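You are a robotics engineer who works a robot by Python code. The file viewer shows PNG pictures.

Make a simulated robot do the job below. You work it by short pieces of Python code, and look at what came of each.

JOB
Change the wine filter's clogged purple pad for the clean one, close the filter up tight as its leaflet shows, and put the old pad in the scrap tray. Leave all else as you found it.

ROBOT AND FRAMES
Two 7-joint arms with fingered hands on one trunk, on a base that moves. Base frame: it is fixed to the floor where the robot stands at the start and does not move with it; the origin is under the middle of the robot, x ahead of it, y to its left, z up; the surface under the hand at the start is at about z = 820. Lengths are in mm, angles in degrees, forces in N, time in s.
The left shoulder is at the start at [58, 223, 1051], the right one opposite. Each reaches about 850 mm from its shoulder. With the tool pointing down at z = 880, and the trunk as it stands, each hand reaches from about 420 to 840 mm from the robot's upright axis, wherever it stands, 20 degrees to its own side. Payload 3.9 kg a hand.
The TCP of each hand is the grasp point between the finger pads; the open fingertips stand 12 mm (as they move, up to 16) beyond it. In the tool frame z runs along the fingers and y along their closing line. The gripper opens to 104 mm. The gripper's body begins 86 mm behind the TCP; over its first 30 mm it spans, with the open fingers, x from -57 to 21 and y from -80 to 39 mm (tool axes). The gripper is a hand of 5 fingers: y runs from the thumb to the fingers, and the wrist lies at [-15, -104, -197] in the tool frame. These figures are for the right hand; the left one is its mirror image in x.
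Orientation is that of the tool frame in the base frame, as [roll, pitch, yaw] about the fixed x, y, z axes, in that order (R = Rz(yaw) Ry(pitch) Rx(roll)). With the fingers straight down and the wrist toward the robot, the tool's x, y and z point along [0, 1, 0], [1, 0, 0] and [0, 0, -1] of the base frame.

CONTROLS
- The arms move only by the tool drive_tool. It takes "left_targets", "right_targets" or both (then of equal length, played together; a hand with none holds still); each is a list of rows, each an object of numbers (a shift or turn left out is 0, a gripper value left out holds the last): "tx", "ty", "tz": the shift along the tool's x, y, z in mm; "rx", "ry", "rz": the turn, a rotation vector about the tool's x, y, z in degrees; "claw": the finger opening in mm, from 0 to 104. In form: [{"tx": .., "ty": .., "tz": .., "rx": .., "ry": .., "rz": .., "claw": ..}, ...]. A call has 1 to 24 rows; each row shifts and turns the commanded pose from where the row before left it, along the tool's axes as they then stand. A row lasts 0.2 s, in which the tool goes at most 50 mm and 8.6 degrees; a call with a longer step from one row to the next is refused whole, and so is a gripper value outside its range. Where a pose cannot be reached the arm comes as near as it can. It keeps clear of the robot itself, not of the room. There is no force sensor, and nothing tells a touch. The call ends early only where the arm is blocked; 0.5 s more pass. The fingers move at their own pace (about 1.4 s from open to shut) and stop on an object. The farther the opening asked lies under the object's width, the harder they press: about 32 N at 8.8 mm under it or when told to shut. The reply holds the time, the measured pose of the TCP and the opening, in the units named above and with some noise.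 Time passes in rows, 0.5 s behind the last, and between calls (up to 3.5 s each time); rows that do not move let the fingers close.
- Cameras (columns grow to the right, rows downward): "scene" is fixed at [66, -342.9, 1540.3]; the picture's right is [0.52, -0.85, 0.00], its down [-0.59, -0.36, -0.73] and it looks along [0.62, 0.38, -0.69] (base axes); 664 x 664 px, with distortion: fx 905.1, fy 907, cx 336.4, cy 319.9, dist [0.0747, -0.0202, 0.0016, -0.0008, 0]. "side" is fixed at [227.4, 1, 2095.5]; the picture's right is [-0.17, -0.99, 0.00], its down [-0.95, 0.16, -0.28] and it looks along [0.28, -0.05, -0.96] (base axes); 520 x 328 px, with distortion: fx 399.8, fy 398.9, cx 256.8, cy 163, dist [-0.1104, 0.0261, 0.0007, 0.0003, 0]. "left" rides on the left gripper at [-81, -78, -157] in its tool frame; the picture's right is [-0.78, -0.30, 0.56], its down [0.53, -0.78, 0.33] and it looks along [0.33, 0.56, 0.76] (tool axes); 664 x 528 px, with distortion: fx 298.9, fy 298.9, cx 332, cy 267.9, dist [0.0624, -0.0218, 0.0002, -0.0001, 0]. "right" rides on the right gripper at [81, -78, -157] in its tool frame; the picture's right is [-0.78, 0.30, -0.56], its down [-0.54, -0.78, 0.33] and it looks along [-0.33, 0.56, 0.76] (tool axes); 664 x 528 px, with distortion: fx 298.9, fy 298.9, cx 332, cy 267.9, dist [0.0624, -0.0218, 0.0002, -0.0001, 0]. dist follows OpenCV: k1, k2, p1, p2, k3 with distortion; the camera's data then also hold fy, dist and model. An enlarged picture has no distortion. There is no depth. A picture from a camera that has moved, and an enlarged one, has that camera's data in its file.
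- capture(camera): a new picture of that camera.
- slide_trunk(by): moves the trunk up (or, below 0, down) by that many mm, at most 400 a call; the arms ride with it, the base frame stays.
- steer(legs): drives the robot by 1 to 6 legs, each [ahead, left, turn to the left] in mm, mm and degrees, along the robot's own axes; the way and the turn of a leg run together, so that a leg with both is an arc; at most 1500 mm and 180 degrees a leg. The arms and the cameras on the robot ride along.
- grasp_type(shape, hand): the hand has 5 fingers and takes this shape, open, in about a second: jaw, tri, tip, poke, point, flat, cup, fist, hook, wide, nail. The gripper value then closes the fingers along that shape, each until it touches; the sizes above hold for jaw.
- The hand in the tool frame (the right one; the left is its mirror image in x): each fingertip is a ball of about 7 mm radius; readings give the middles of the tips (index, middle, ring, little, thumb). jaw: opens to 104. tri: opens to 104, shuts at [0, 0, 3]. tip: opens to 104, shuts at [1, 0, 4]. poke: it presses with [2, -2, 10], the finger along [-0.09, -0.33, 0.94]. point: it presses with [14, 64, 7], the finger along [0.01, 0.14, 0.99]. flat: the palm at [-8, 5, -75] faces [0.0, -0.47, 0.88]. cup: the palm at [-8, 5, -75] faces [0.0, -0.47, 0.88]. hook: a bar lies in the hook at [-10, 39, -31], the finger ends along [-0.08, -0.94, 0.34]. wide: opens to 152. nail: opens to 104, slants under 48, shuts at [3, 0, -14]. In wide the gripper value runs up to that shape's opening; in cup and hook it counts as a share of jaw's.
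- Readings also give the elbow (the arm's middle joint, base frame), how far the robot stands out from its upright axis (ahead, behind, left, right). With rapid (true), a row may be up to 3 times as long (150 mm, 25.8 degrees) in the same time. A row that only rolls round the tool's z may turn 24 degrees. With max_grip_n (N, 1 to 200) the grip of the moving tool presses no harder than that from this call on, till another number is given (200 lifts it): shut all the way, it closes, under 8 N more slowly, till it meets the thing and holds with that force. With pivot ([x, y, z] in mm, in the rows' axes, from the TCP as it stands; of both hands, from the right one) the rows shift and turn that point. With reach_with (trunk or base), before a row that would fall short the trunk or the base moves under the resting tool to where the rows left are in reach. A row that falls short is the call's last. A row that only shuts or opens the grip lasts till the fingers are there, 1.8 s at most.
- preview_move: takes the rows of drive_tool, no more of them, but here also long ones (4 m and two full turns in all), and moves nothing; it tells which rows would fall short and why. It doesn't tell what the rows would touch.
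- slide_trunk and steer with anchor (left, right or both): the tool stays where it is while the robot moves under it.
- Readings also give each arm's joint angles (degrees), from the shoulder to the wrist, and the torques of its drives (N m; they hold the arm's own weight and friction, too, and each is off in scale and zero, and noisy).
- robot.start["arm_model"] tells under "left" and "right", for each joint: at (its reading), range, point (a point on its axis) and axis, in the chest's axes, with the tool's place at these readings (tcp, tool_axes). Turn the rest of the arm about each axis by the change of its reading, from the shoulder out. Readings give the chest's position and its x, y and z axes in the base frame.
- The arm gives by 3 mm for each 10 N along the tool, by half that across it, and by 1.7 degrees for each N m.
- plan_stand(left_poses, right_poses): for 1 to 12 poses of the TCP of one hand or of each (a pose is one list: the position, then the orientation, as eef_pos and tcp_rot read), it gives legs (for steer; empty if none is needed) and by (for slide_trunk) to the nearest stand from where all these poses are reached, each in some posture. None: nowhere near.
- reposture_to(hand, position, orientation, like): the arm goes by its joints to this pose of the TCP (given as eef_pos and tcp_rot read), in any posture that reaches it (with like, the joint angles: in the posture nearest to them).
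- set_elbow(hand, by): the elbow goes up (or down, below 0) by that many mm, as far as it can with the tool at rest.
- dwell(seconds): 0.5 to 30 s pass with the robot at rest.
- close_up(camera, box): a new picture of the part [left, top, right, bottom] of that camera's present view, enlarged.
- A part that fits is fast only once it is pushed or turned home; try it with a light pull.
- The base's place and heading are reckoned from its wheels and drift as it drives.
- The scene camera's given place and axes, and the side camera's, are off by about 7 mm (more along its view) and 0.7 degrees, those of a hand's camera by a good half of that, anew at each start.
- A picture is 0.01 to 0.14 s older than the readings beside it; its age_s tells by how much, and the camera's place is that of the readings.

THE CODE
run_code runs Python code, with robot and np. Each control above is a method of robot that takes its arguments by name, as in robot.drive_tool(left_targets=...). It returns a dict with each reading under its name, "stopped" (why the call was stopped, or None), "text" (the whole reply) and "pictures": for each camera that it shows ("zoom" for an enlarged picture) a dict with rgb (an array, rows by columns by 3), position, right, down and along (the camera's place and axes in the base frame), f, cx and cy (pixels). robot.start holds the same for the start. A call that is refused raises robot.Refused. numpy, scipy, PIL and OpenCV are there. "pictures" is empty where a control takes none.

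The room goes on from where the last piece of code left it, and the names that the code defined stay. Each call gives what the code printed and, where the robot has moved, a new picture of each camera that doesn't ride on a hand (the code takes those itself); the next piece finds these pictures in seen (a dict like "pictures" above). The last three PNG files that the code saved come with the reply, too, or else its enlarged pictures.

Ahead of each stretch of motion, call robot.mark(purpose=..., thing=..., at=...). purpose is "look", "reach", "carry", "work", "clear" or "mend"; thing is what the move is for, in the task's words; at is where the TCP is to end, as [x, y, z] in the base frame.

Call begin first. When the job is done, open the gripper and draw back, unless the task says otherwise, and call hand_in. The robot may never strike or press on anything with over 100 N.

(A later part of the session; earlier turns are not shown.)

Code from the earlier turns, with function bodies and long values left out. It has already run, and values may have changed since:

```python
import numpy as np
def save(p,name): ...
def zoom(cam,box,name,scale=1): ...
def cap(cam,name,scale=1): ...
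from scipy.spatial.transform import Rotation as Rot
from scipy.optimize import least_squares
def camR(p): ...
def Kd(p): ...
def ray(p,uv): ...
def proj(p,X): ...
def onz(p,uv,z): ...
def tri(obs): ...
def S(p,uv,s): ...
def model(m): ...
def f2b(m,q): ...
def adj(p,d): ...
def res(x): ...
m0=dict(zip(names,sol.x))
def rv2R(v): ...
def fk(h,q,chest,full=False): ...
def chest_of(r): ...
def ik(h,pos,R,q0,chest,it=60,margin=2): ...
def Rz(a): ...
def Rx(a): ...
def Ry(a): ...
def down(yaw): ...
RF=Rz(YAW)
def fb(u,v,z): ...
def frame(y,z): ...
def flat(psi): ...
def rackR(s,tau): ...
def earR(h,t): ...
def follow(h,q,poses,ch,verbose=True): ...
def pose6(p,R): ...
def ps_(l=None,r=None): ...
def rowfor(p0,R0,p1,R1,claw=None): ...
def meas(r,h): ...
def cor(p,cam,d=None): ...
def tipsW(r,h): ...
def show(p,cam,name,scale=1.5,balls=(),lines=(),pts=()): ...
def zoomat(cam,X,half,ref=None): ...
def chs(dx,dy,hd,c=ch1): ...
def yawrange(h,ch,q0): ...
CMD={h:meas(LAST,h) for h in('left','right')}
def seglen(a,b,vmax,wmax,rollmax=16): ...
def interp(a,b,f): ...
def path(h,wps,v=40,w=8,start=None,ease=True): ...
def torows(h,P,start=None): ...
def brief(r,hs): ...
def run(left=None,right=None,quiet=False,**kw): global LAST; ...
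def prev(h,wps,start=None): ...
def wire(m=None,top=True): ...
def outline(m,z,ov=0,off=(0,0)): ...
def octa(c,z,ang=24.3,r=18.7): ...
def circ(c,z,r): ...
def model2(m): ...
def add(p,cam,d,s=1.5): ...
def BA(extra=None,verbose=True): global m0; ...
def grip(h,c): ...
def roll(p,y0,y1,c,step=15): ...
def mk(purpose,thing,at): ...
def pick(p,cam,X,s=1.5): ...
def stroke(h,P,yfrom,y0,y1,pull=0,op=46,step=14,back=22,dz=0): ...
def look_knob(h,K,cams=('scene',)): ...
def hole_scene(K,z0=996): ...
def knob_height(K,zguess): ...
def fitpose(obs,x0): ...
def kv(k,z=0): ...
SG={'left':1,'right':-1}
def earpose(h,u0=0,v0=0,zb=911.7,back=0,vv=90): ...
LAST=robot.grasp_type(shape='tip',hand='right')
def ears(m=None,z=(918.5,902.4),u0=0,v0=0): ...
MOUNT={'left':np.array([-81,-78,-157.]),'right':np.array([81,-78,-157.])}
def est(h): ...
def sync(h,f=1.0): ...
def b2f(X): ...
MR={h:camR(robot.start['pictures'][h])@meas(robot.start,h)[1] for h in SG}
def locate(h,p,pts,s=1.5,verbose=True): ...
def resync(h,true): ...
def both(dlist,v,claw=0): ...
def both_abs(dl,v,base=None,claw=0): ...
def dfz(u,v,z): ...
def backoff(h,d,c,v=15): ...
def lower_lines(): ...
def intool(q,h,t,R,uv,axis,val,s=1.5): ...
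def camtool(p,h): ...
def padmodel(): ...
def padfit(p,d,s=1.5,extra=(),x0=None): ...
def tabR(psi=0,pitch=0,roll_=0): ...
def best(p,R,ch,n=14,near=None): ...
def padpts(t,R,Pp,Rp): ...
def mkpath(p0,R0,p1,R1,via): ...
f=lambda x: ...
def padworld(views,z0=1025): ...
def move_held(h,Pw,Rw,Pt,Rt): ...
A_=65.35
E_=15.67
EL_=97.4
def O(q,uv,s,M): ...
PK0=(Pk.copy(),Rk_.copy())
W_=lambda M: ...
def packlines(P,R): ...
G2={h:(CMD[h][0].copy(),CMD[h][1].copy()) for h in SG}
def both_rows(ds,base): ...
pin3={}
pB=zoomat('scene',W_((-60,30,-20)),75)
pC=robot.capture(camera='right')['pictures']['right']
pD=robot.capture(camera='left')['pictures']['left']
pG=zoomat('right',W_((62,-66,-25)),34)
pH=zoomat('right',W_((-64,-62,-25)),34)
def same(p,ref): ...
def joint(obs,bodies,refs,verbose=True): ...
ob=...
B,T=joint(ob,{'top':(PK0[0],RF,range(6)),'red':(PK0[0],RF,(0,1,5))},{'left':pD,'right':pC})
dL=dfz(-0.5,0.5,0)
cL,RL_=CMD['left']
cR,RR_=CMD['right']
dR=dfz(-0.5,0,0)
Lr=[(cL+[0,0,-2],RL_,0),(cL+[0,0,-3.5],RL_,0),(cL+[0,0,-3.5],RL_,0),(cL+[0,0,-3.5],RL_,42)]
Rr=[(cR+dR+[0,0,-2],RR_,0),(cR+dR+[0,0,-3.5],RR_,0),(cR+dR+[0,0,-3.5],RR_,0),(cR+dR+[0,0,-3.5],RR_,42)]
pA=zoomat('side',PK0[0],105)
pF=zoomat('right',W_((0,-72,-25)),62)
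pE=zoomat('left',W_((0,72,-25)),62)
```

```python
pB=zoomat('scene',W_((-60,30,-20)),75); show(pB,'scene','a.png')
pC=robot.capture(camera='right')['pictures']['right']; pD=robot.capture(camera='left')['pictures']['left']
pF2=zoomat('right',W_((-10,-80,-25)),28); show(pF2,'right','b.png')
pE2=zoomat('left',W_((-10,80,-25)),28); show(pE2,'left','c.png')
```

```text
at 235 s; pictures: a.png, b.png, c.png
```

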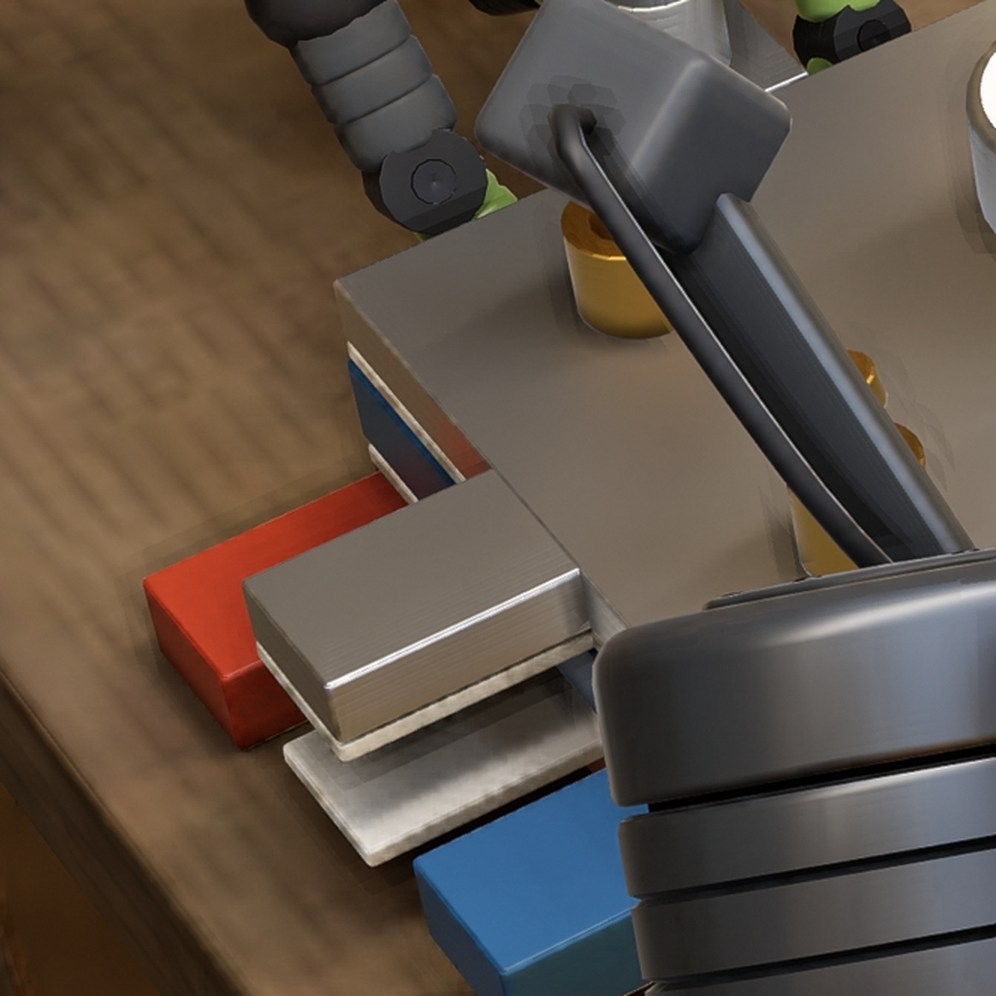

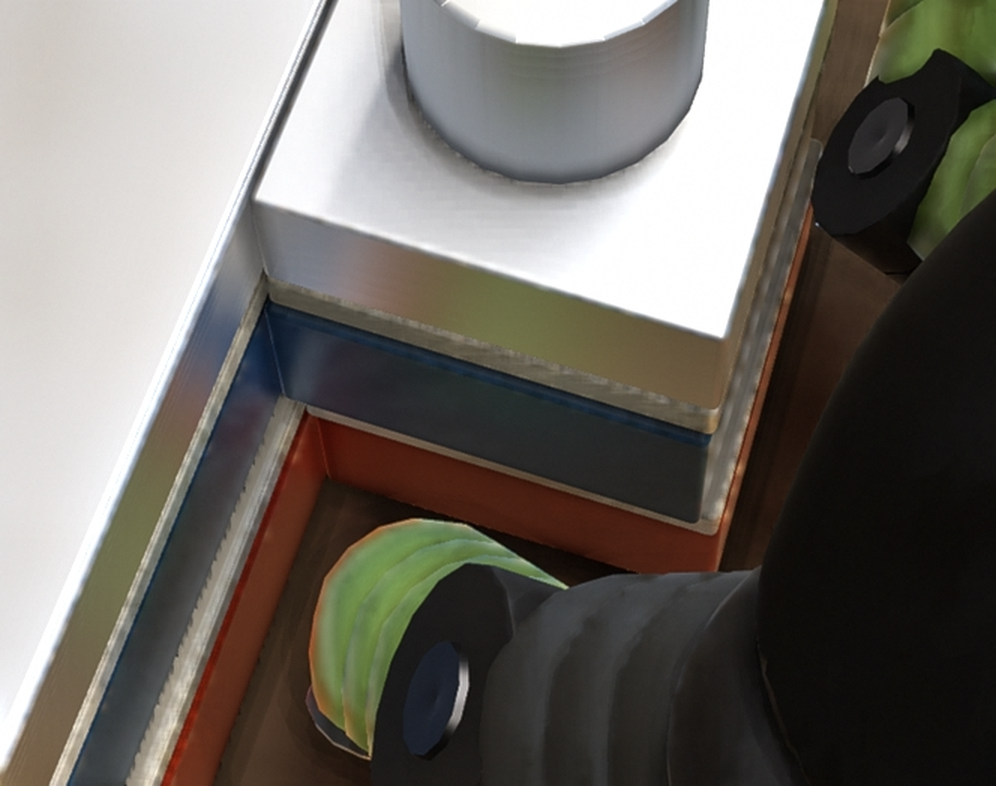

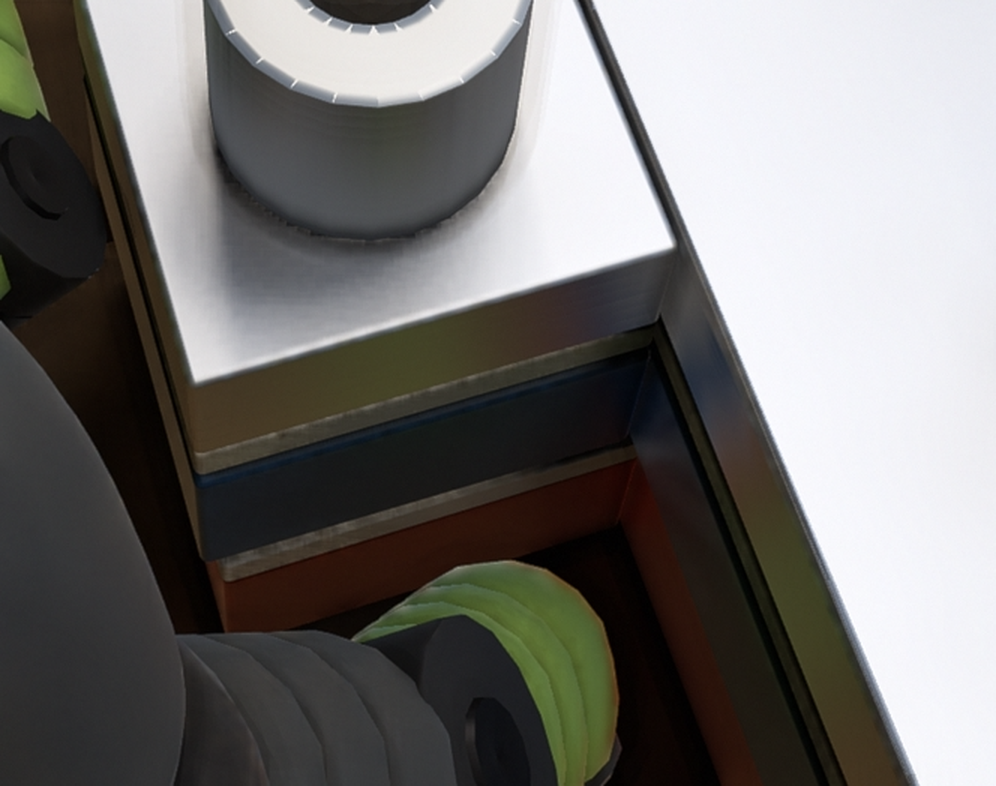

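```python
ob=[('side',pA,uv,3,'top',M) for uv,M in [((579,158),(A_,A_,0)),((1159,263),(A_,-A_,0)),((1023,838),(-A_,-A_,0)),((425,725),(-A_,A_,0)),((380,343),(E_,EL_,0)),((341,479),(-E_,EL_,0)),((1253,503),(E_,-EL_,0)),((1221,642),(-E_,-EL_,0))]]
ob+=[('scene',pB,uv,1.5,'top',M) for uv,M in [((333,281),(-A_,A_,0)),((243,582),(-105.2,13.5,0)),((328,689),(-105.2,-13.5,0)),((581,568),(-A_,-13.5,0)),((415,860),(-105.2,-36.4,-15.8)),((503,975),(-105.2,-63.3,-15.8))][:4]]
ob+=[('side',pA,(437,946),3,'red',(-105.2,63.3,-35.5)),('scene',pB,(143,581),1.5,'red',(-105.2,63.3,-35.5)),('scene',pB,(221,681),1.5,'red',(-105.2,36.4,-35.5)),('scene',pB,(241,750),1.5,'red',(-105.2,36.4,-51.6))]
ob+=[('scene',pB,(283,746),1.5,'pad',(-105.2,13.5,-31.9)),('scene',pB,(372,866),1.5,'pad',(-105.2,-13.5,-35.5))]
ob+=[('right',pF2,(255,200),1.5,'top',(-E_,-A_,0)),('right',pF2,(728,339),1.5,'top',(-E_,-EL_,0)),('right',pF,(690,249),1.5,'top',(E_,-EL_,0)),('right',pF,(243,754),1.5,'top',(-A_,-A_,0)),
 ('right',pF2,(284,396),1.5,'blue',(-E_,-A_,-31.9)),('right',pF2,(700,522),1.5,'blue',(-E_,-EL_,-31.9)),('right',pF2,(269,303),1.5,'blue',(-E_,-A_,-19.4)),
 ('right',pF2,(306,413),1.5,'pad',(-E_,-A_,-35.5)),('right',pF2,(716,534),1.5,'pad',(-E_,-EL_,-35.5)),('right',pF2,(821,141),1.5,'pad',(E_,-EL_,-31.9)),('right',pF,(580,86),1.5,'pad',(A_,-A_,-31.9)),
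 ('right',pF2,(327,477),1.5,'red',(-E_,-A_,-51.6)),('right',pF,(578,142),1.5,'red',(A_,-A_,-51.6))]
ob+=[('left',pE2,(194,385),1.5,'top',(-E_,EL_,0)),('left',pE2,(677,246),1.5,'top',(-E_,A_,0)),('left',pE,(271,262),1.5,'top',(E_,EL_,0)),('left',pE,(478,212),1.5,'top',(E_,A_,0)),
 ('left',pE2,(203,561),1.5,'blue',(-E_,EL_,-31.9)),('left',pE2,(628,438),1.5,'blue',(-E_,A_,-31.9)),
 ('left',pE2,(226,582),1.5,'pad',(-E_,EL_,-35.5)),('left',pE2,(636,458),1.5,'pad',(-E_,A_,-35.5)),
 ('left',pE2,(620,524),1.5,'red',(-E_,A_,-51.6)),('left',pE2,(226,632),1.5,'red',(-E_,EL_,-51.6))]
print(m0['tb'],m0['tt'],m0['tp'])
# layer heights under the top face
def fixz(o):
    M=list(o[5]); 
    if o[4]=='blue': M[2]={-31.9:-31.9,-19.4:-15.85}[M[2]]
    return o[:5]+(tuple(M),)
ob=[fixz(o) for o in ob]
B,T=joint(ob,{n:(PK0[0],RF,(0,1,5)) for n in('top','blue','pad','red')},{'left':pD,'right':pC})
for s_ in(1,-1):
    print('hole',s_,{n:(b2f(B[n][0]+B[n][1]@[0,81.8*s_,0])[:2]-b2f(B['red'][0]+B['red'][1]@[0,81.8*s_,0])[:2]).round(1).tolist() for n in B})
```

```text
16.056946829203877 12.23710121711805 3.6131921769686195
res [0.0, 1.7, 3.3, 1.2, 0.8, 0.6, 3.2, 3.1, 2.8, 1.8, 1.4, 2.2, 1.8, 1.5, 2.3, 2.8, 1.4, 2.3, 2.3, 1.0, 1.7, 1.9, 0.7, 0.6, 1.5, 1.1, 0.6, 1.0, 1.0, 0.6, 1.3, 1.5, 0.8, 1.4, 1.5, 0.8, 0.4, 1.0, 0.9, 1.8, 3.1]
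top [-70.85, 306.48, 870.8] rot [0.0, 0.0, -0.44]
blue [-71.73, 306.72, 870.8] rot [0.0, 0.0, -0.36]
pad [-71.78, 305.81, 870.8] rot [0.0, 0.0, -0.01]
red [-71.15, 305.62, 870.8] rot [0.0, 0.0, 0.17]
left tcp [-72.8 388.8 846.8] cmd [-72.6 387.8 845.1]
right tcp [-74.1 224.2 844.2] cmd [-74.6 224.7 843.8]
hole 1 {'top': [1.2, 0.9], 'blue': [0.2, 1.1], 'pad': [-0.4, 0.2], 'red': [0.0, 0.0]}
hole -1 {'top': [-0.6, 0.9], 'blue': [-1.3, 1.1], 'pad': [-0.9, 0.2], 'red': [0.0, 0.0]}
at 235 s; pictures: none, as the robot has not moved
```

```python
resync('left',T['left']); resync('right',T['right'])
Pr_,Rr_=B['red']; LAYOFF={s_:{n:(B['red'][1].T@(B[n][0]+B[n][1]@[0,81.8*s_,0]-B['red'][0]))[:2] for n in B} for s_ in(1,-1)}
tg={h:Pr_+Rr_@[0,SG[h]*80.3,-51.6+8.9]-3*CMD[h][1][:,2] for h in SG}
print({h:b2f(tg[h]) for h in SG})
mk('mend','upper plate pack, both ears',tg['right'])
PP={h:path(h,[(tg[h],CMD[h][1],40,4.2)]) for h in SG}
n_=max(len(P) for P in PP.values())
for h in SG: PP[h]=PP[h]+[PP[h][-1]]*(n_-len(PP[h])+1)+[(tg[h],CMD[h][1],0)]*10
run(**PP,max_grip_n=12)
print({h:LAST[h+'_fingertips'][0::4] for h in SG})
pin2={}
for h,nm in(('left','a.png'),('right','b.png')):
    pin2[h]=zoomat(h,W_((0,SG[h]*80,-20)),50); show(pin2[h],h,nm)
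pA=zoomat('side',PK0[0],105); show(pA,'side','c.png',scale=3,lines=packlines(*B['top'])[:1]+packlines(*B['red'])[1:])
```

```text
{'left': array([-71.4, 387.7, 830.5]), 'right': array([-70.9, 223.6, 830.5])}
left t 238.2 pos [639.8 268.9 831.6] err [ 5.9 -1.1  1.1] rot err [-0.2 -0.1  0. ] grip 25.7 q [ 62.  54. -81.  63. 135. -46. -30.]
right t 238.2 pos [578.6 111.9 831.4] err [ 1.5 -4.1  0.9] rot err [ 0.   0.  -0.4] grip 24.8 q [  85.   -1. -123.   91. -157.   62.  -19.]
{'left': [[0.0, 18.3, 3.7], [-1.1, -22.7, 3.1]], 'right': [[-0.5, 17.5, 4.0], [1.0, -22.6, 2.5]]}
at 238 s; pictures: scene, side, a.png, b.png, c.png
```

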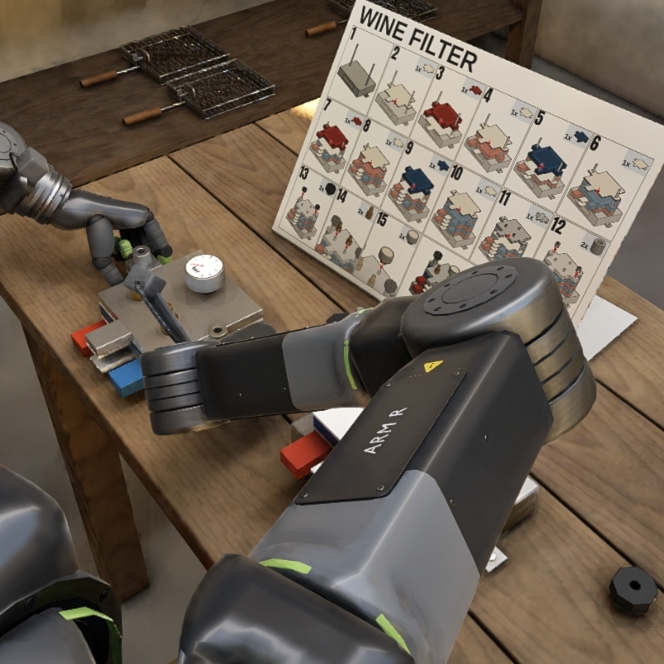

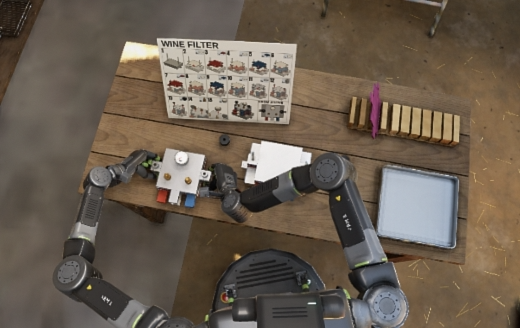

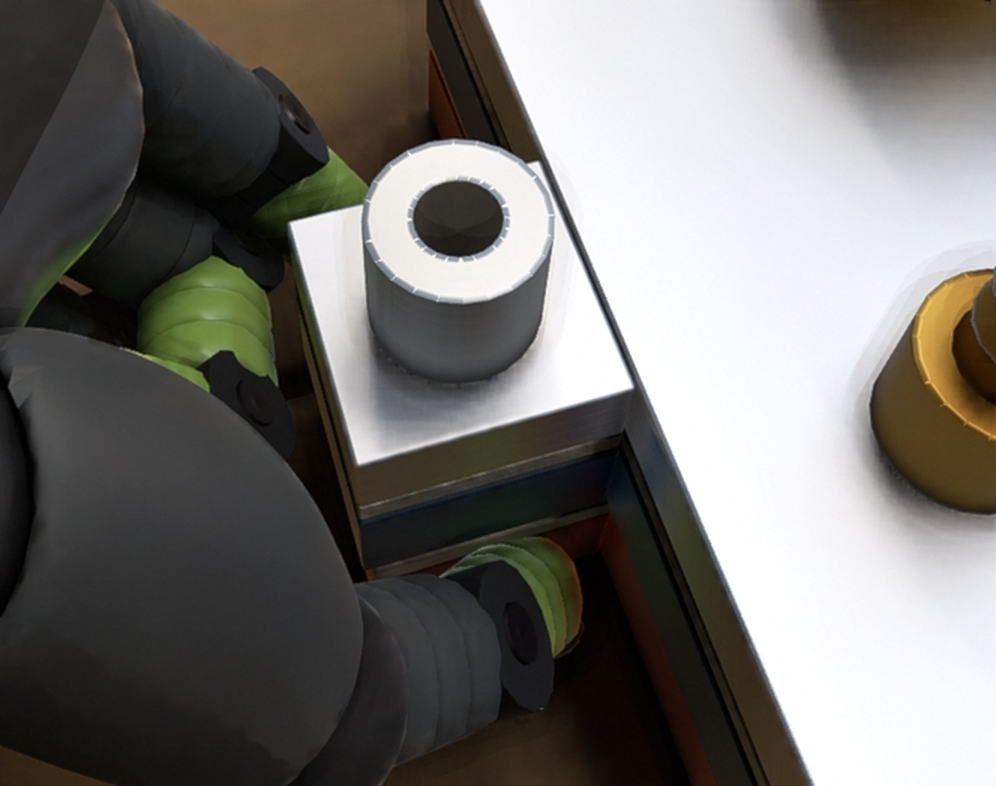

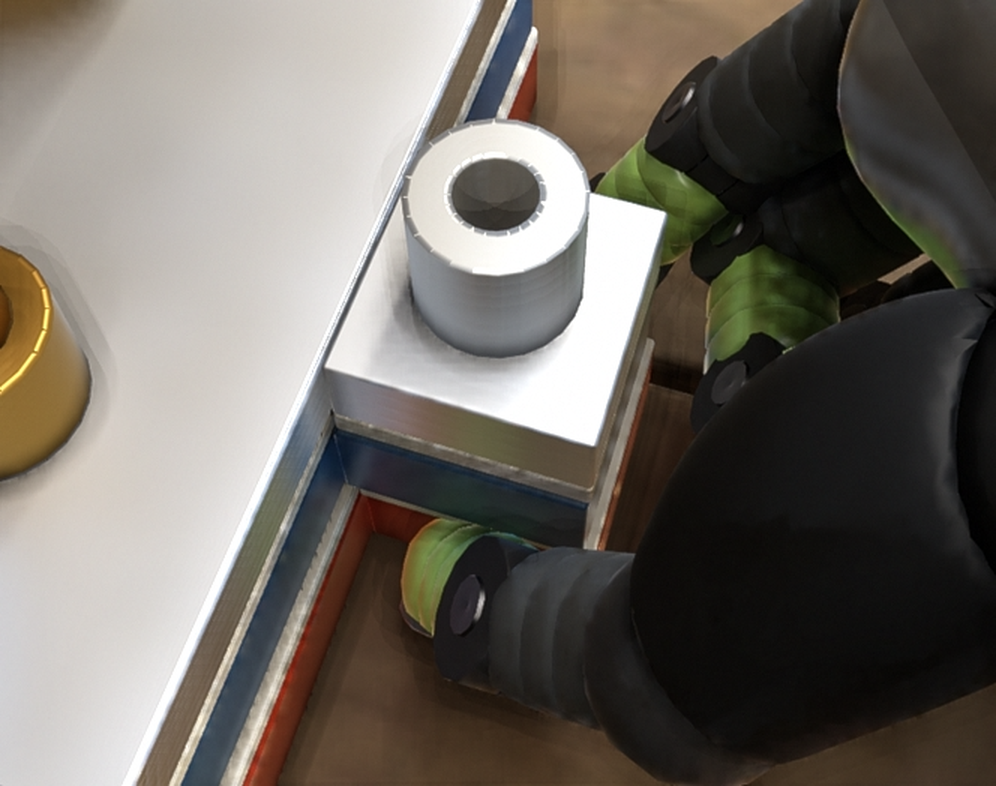

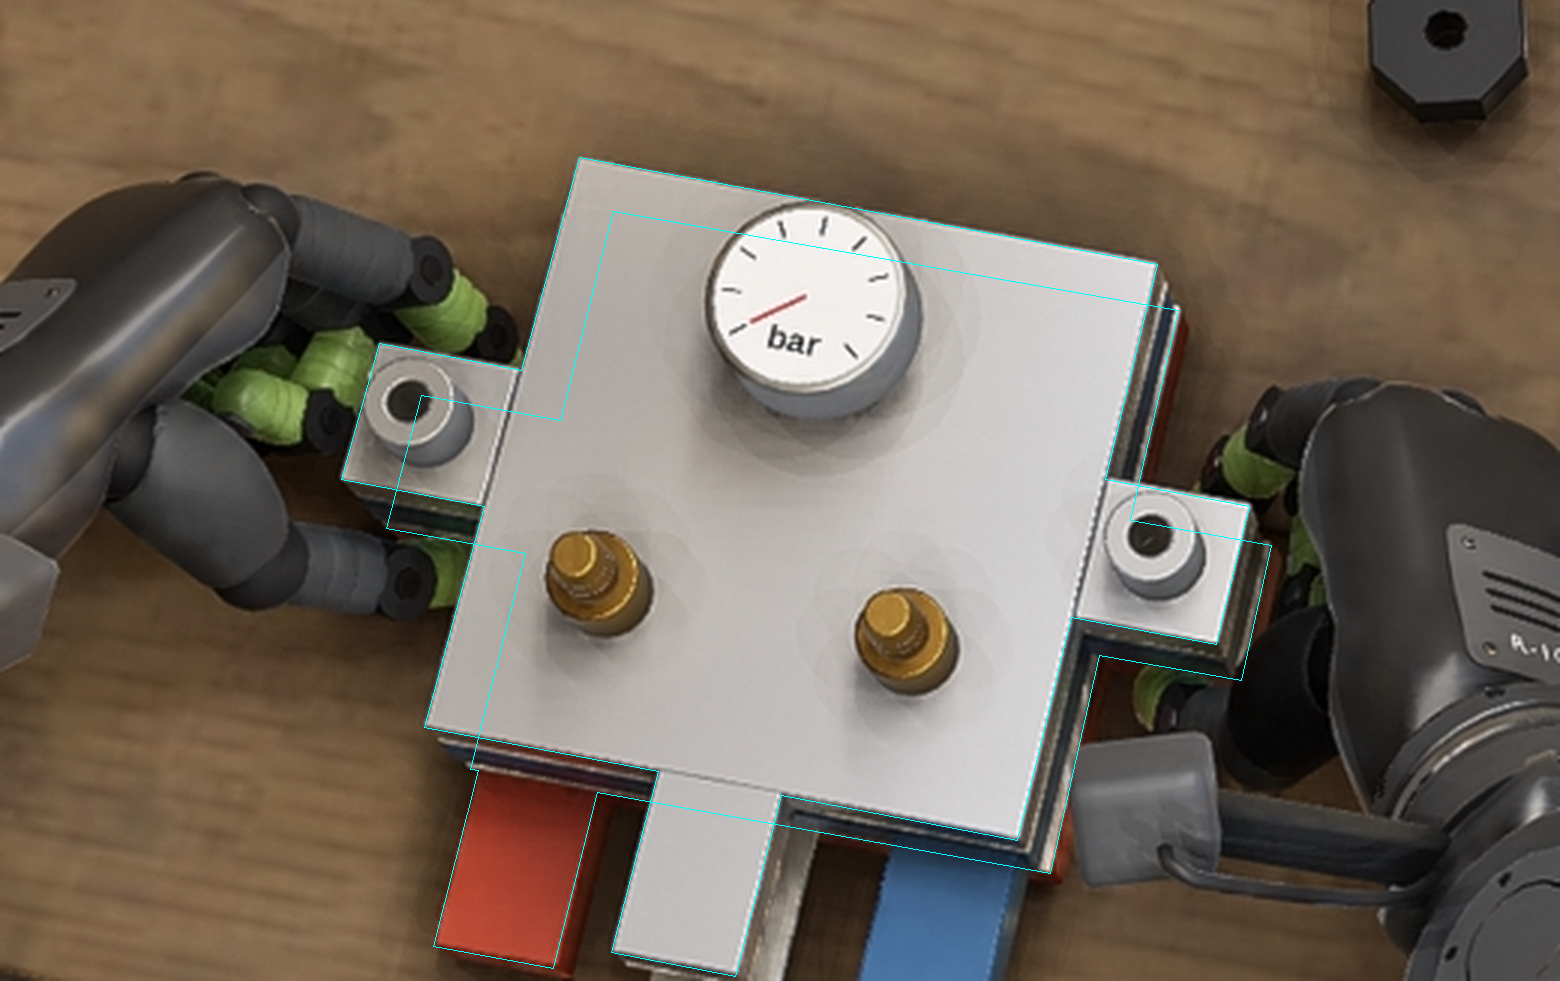

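```python
def tq(r): return {h:np.round(r[h+'_joint torques'],1).tolist() for h in SG}
print(tq(LAST))
LAST=robot.dwell(seconds=1.0)
print({h:(LAST[h+'_grip_width'],LAST[h+'_fingertips'][0::4],LAST[h+'_eef_pos']) for h in SG}); print(tq(LAST))
pC=robot.capture(camera='right')['pictures']['right']; pD=robot.capture(camera='left')['pictures']['left']
for h,nm in(('left','a.png'),('right','b.png')):
    pin2[h]=zoomat(h,W_((0,SG[h]*80,-20)),50); show(pin2[h],h,nm)
```

```text
{'left': [11.3, 4.8, 5.4, 0.9, -0.2, 0.4, -0.0], 'right': [13.1, -1.4, 4.3, 1.3, -0.1, -0.1, -0.3]}
{'left': (25.7, [[0.0, 18.3, 3.7], [-1.1, -22.7, 3.1]], [639.8, 268.9, 831.6]), 'right': (24.8, [[-0.5, 17.5, 4.0], [1.0, -22.6, 2.5]], [578.6, 111.9, 831.4])}
{'left': [11.6, 4.9, 5.5, 0.8, -0.1, 0.3, -0.0], 'right': [12.6, -1.3, 4.1, 1.5, -0.2, -0.2, -0.3]}
at 239 s; pictures: scene, side, a.png, b.png
```

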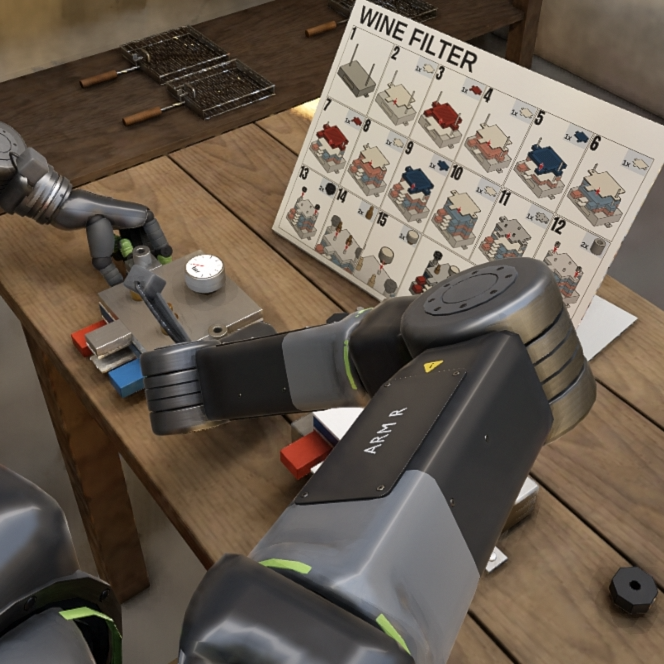

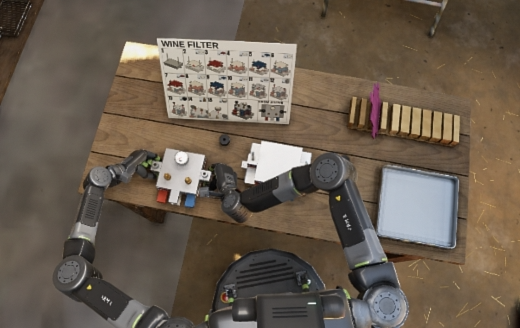

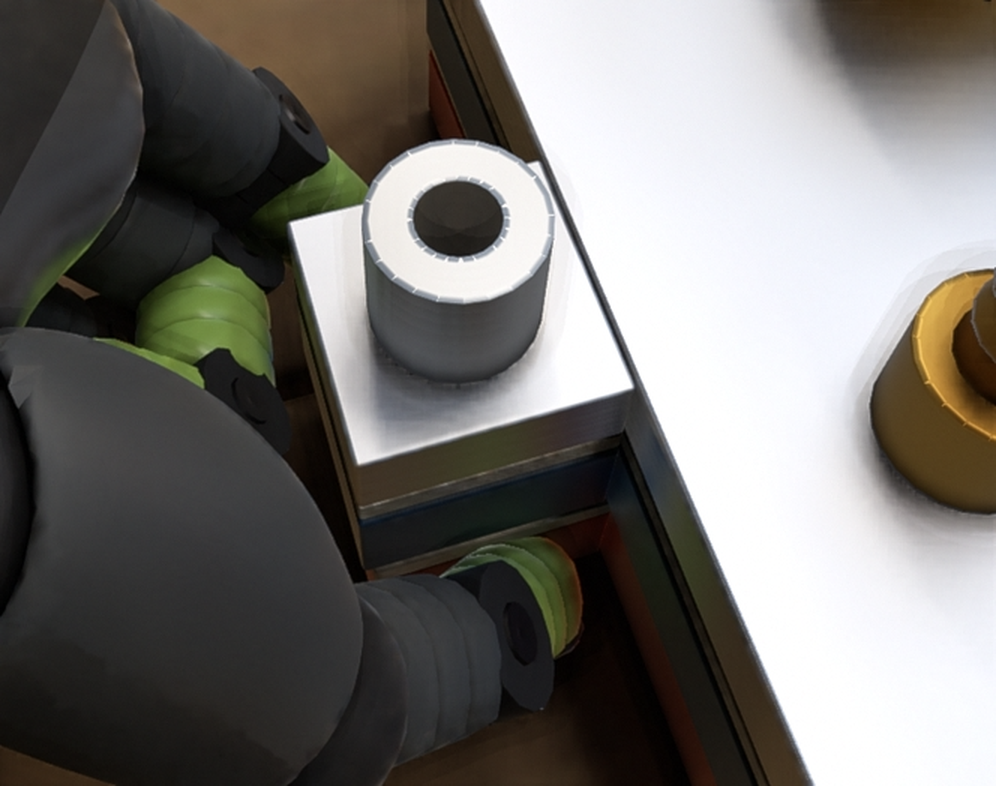

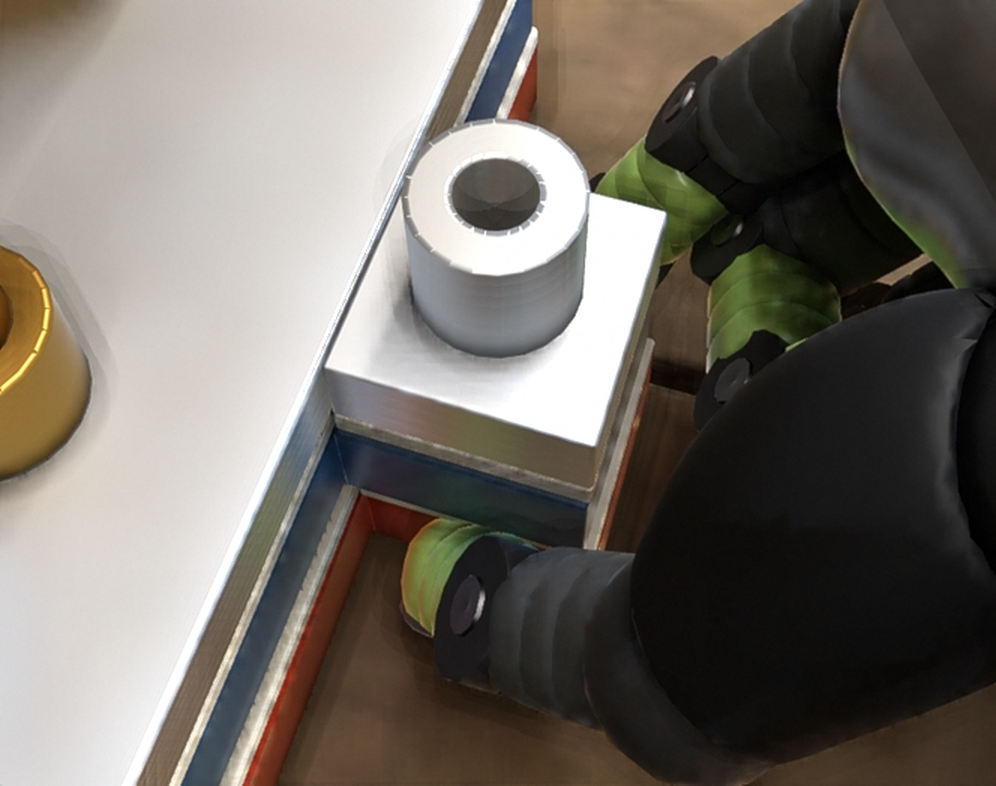

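```python
G2={h:(CMD[h][0].copy(),CMD[h][1].copy()) for h in SG}
mk('carry','upper plate pack',G2['right'][0]+dfz(71.2,-305.9,83.2))
run(**both_rows([dfz(0,0,z) for z in(1,2.5,4,5.5,7)],G2))
print({h:(LAST[h+'_fingertips'][0::4]) for h in SG}); print(tq(LAST))
pin3={}
for h,nm in(('left','a.png'),('right','b.png')):
    pin3[h]=zoomat(h,W_((0,SG[h]*80,-16)),50); show(pin3[h],h,nm)
pB=zoomat('scene',W_((-60,30,-20)),75); show(pB,'scene','c.png',lines=packlines(*B['top'])[:1]+packlines(*B['red'])[1:])
```

```text
left t 240.7 pos [636.7 269.6 834.2] err [ 2.8 -0.4 -3.3] rot err [-0.1  0.1  0.1] grip 25.1 q [ 62.  55. -81.  64. 134. -45. -29.]
right t 240.7 pos [579.1 115.8 834.6] err [ 2.  -0.2 -2.9] rot err [-0.   0.4 -0.3] grip 23.8 q [  85.   -1. -123.   92. -156.   62.  -20.]
{'left': [[-0.1, 19.6, 4.8], [0.5, -22.9, 3.1]], 'right': [[-0.1, 18.6, 4.0], [-1.5, -23.7, 3.3]]}
{'left': [16.9, 5.2, 9.7, 2.5, 1.3, 0.3, 0.2], 'right': [18.7, -0.8, 7.6, 0.6, -1.7, 0.4, 0.1]}
at 241 s; pictures: scene, side, a.png, b.png, c.png
```

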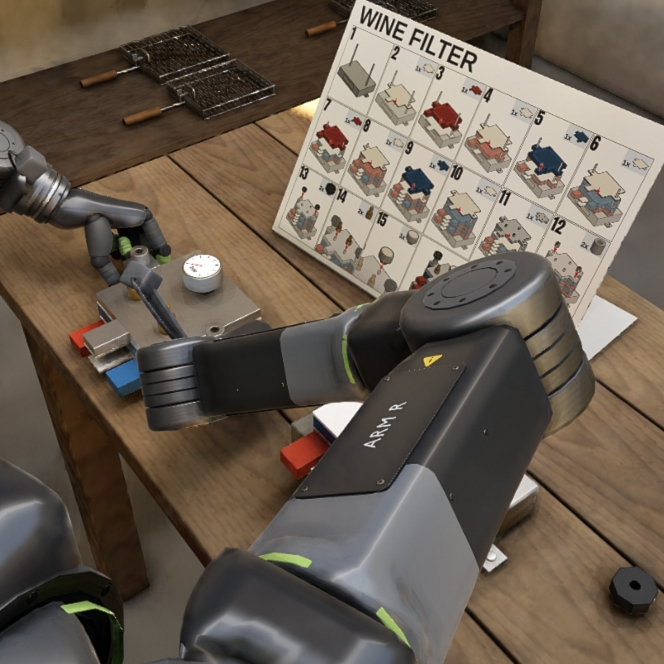

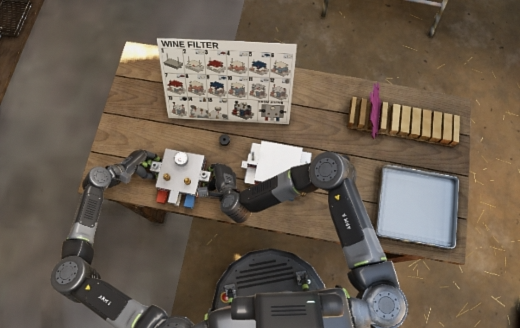

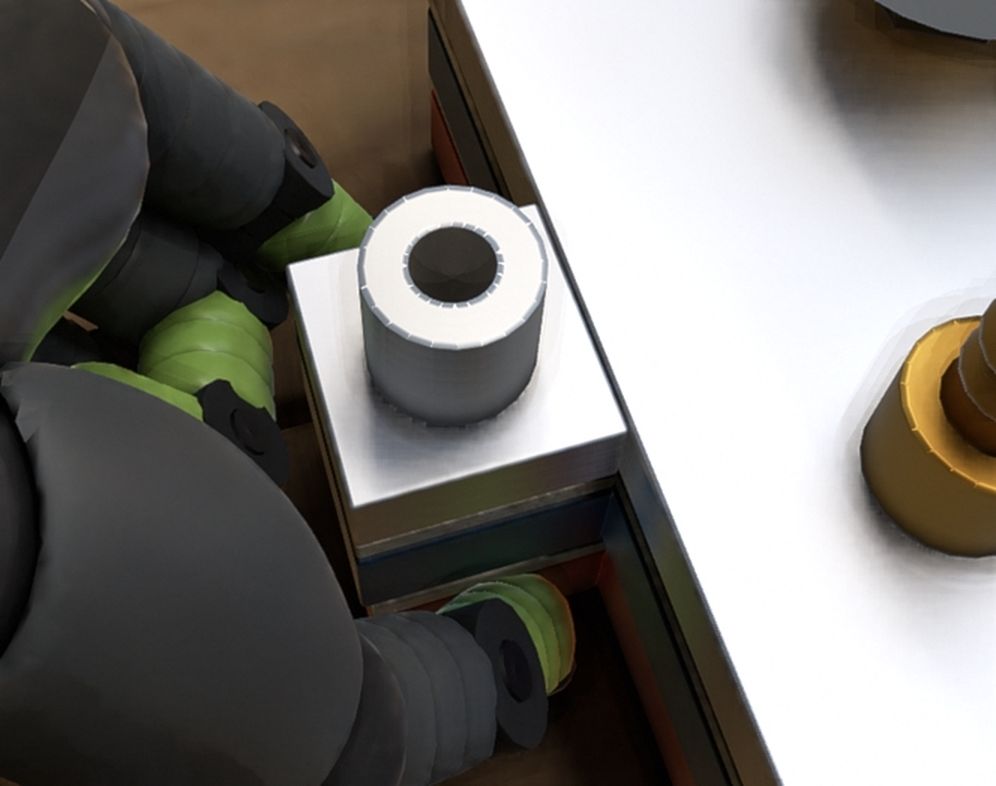

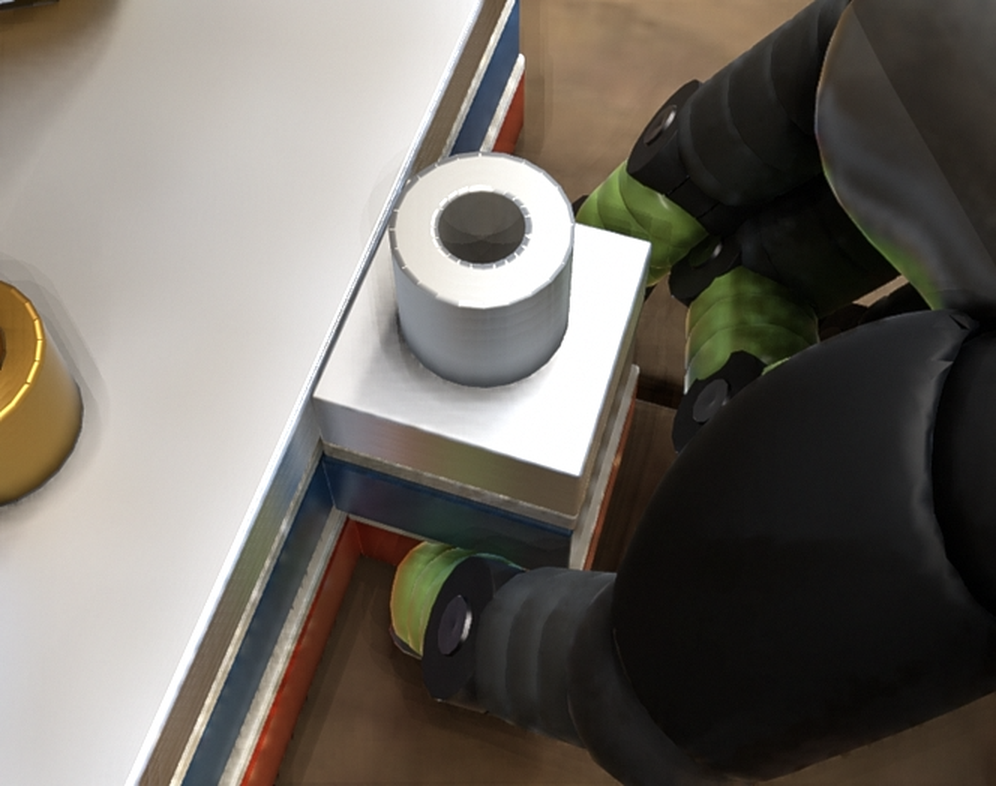

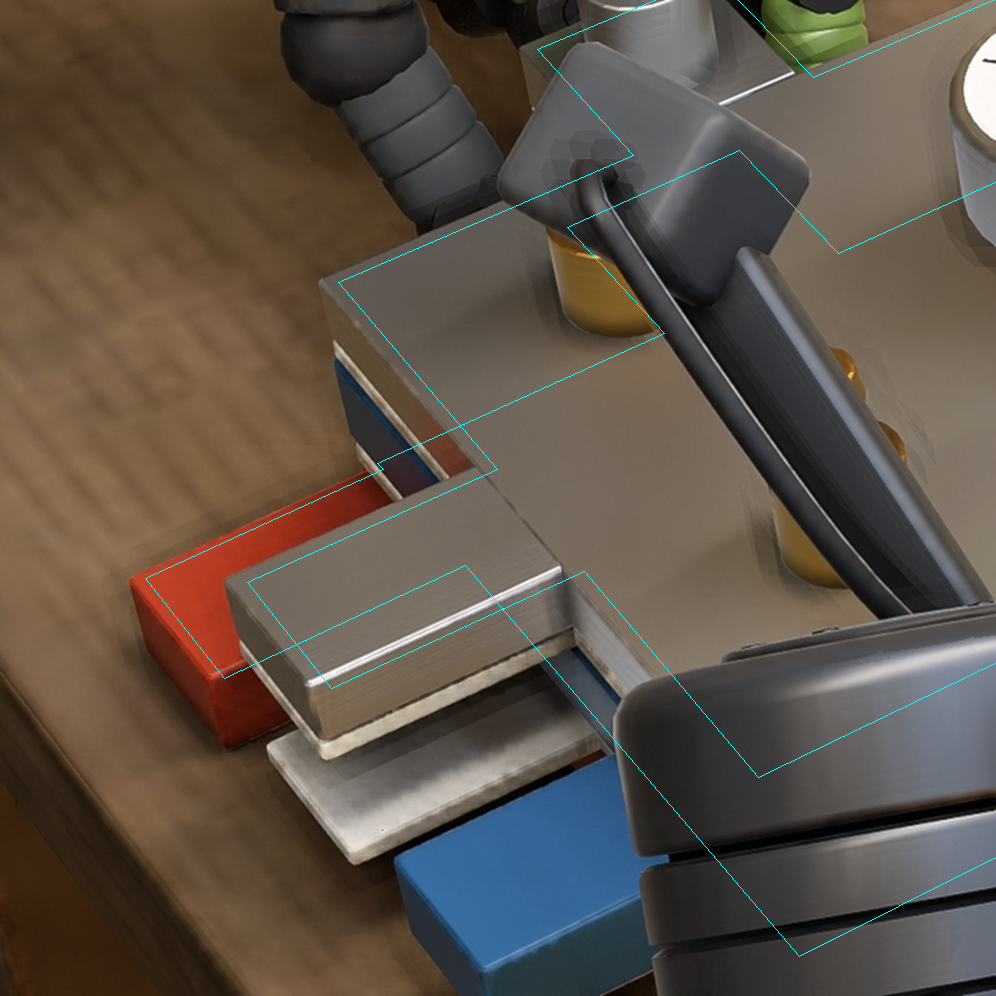

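```python
run(**both_rows([dfz(0,0,z) for z in(9,13,19,26,32,36,38)],G2))
print({h:(LAST[h+'_fingertips'][0::4]) for h in SG}); print(tq(LAST))
Pg=B['top'][0]+dfz(-2,1,33)
pin4={}
for h,nm in(('left','a.png'),('right','b.png')):
    pin4[h]=zoomat(h,Pg+RF@[0,SG[h]*80,-20],50); show(pin4[h],h,nm)
pB=zoomat('scene',Pg,125); show(pB,'scene','c.png',lines=packlines(Pg,B['top'][1]))
```

```text
left t 242.5 pos [637.7 269.5 867.1] err [ 3.8 -0.5 -1.4] rot err [-0.1  0.  -0.1] grip 25.2 q [ 66.  57. -83.  69. 133. -46. -24.]
right t 242.5 pos [578.8 113.9 867.7] err [ 1.7 -2.1 -0.8] rot err [-0.1  0.2 -0.4] grip 23.7 q [  89.    0. -120.   95. -152.   64.  -21.]
{'left': [[-0.6, 17.6, 3.7], [0.5, -22.9, 3.1]], 'right': [[-0.1, 18.6, 4.0], [-0.6, -22.5, 3.0]]}
{'left': [17.2, 5.5, 10.7, 1.3, 1.1, 0.7, 0.2], 'right': [17.8, 0.3, 7.1, 0.6, -1.4, 0.5, 0.0]}
at 243 s; pictures: scene, side, a.png, b.png, c.png
```

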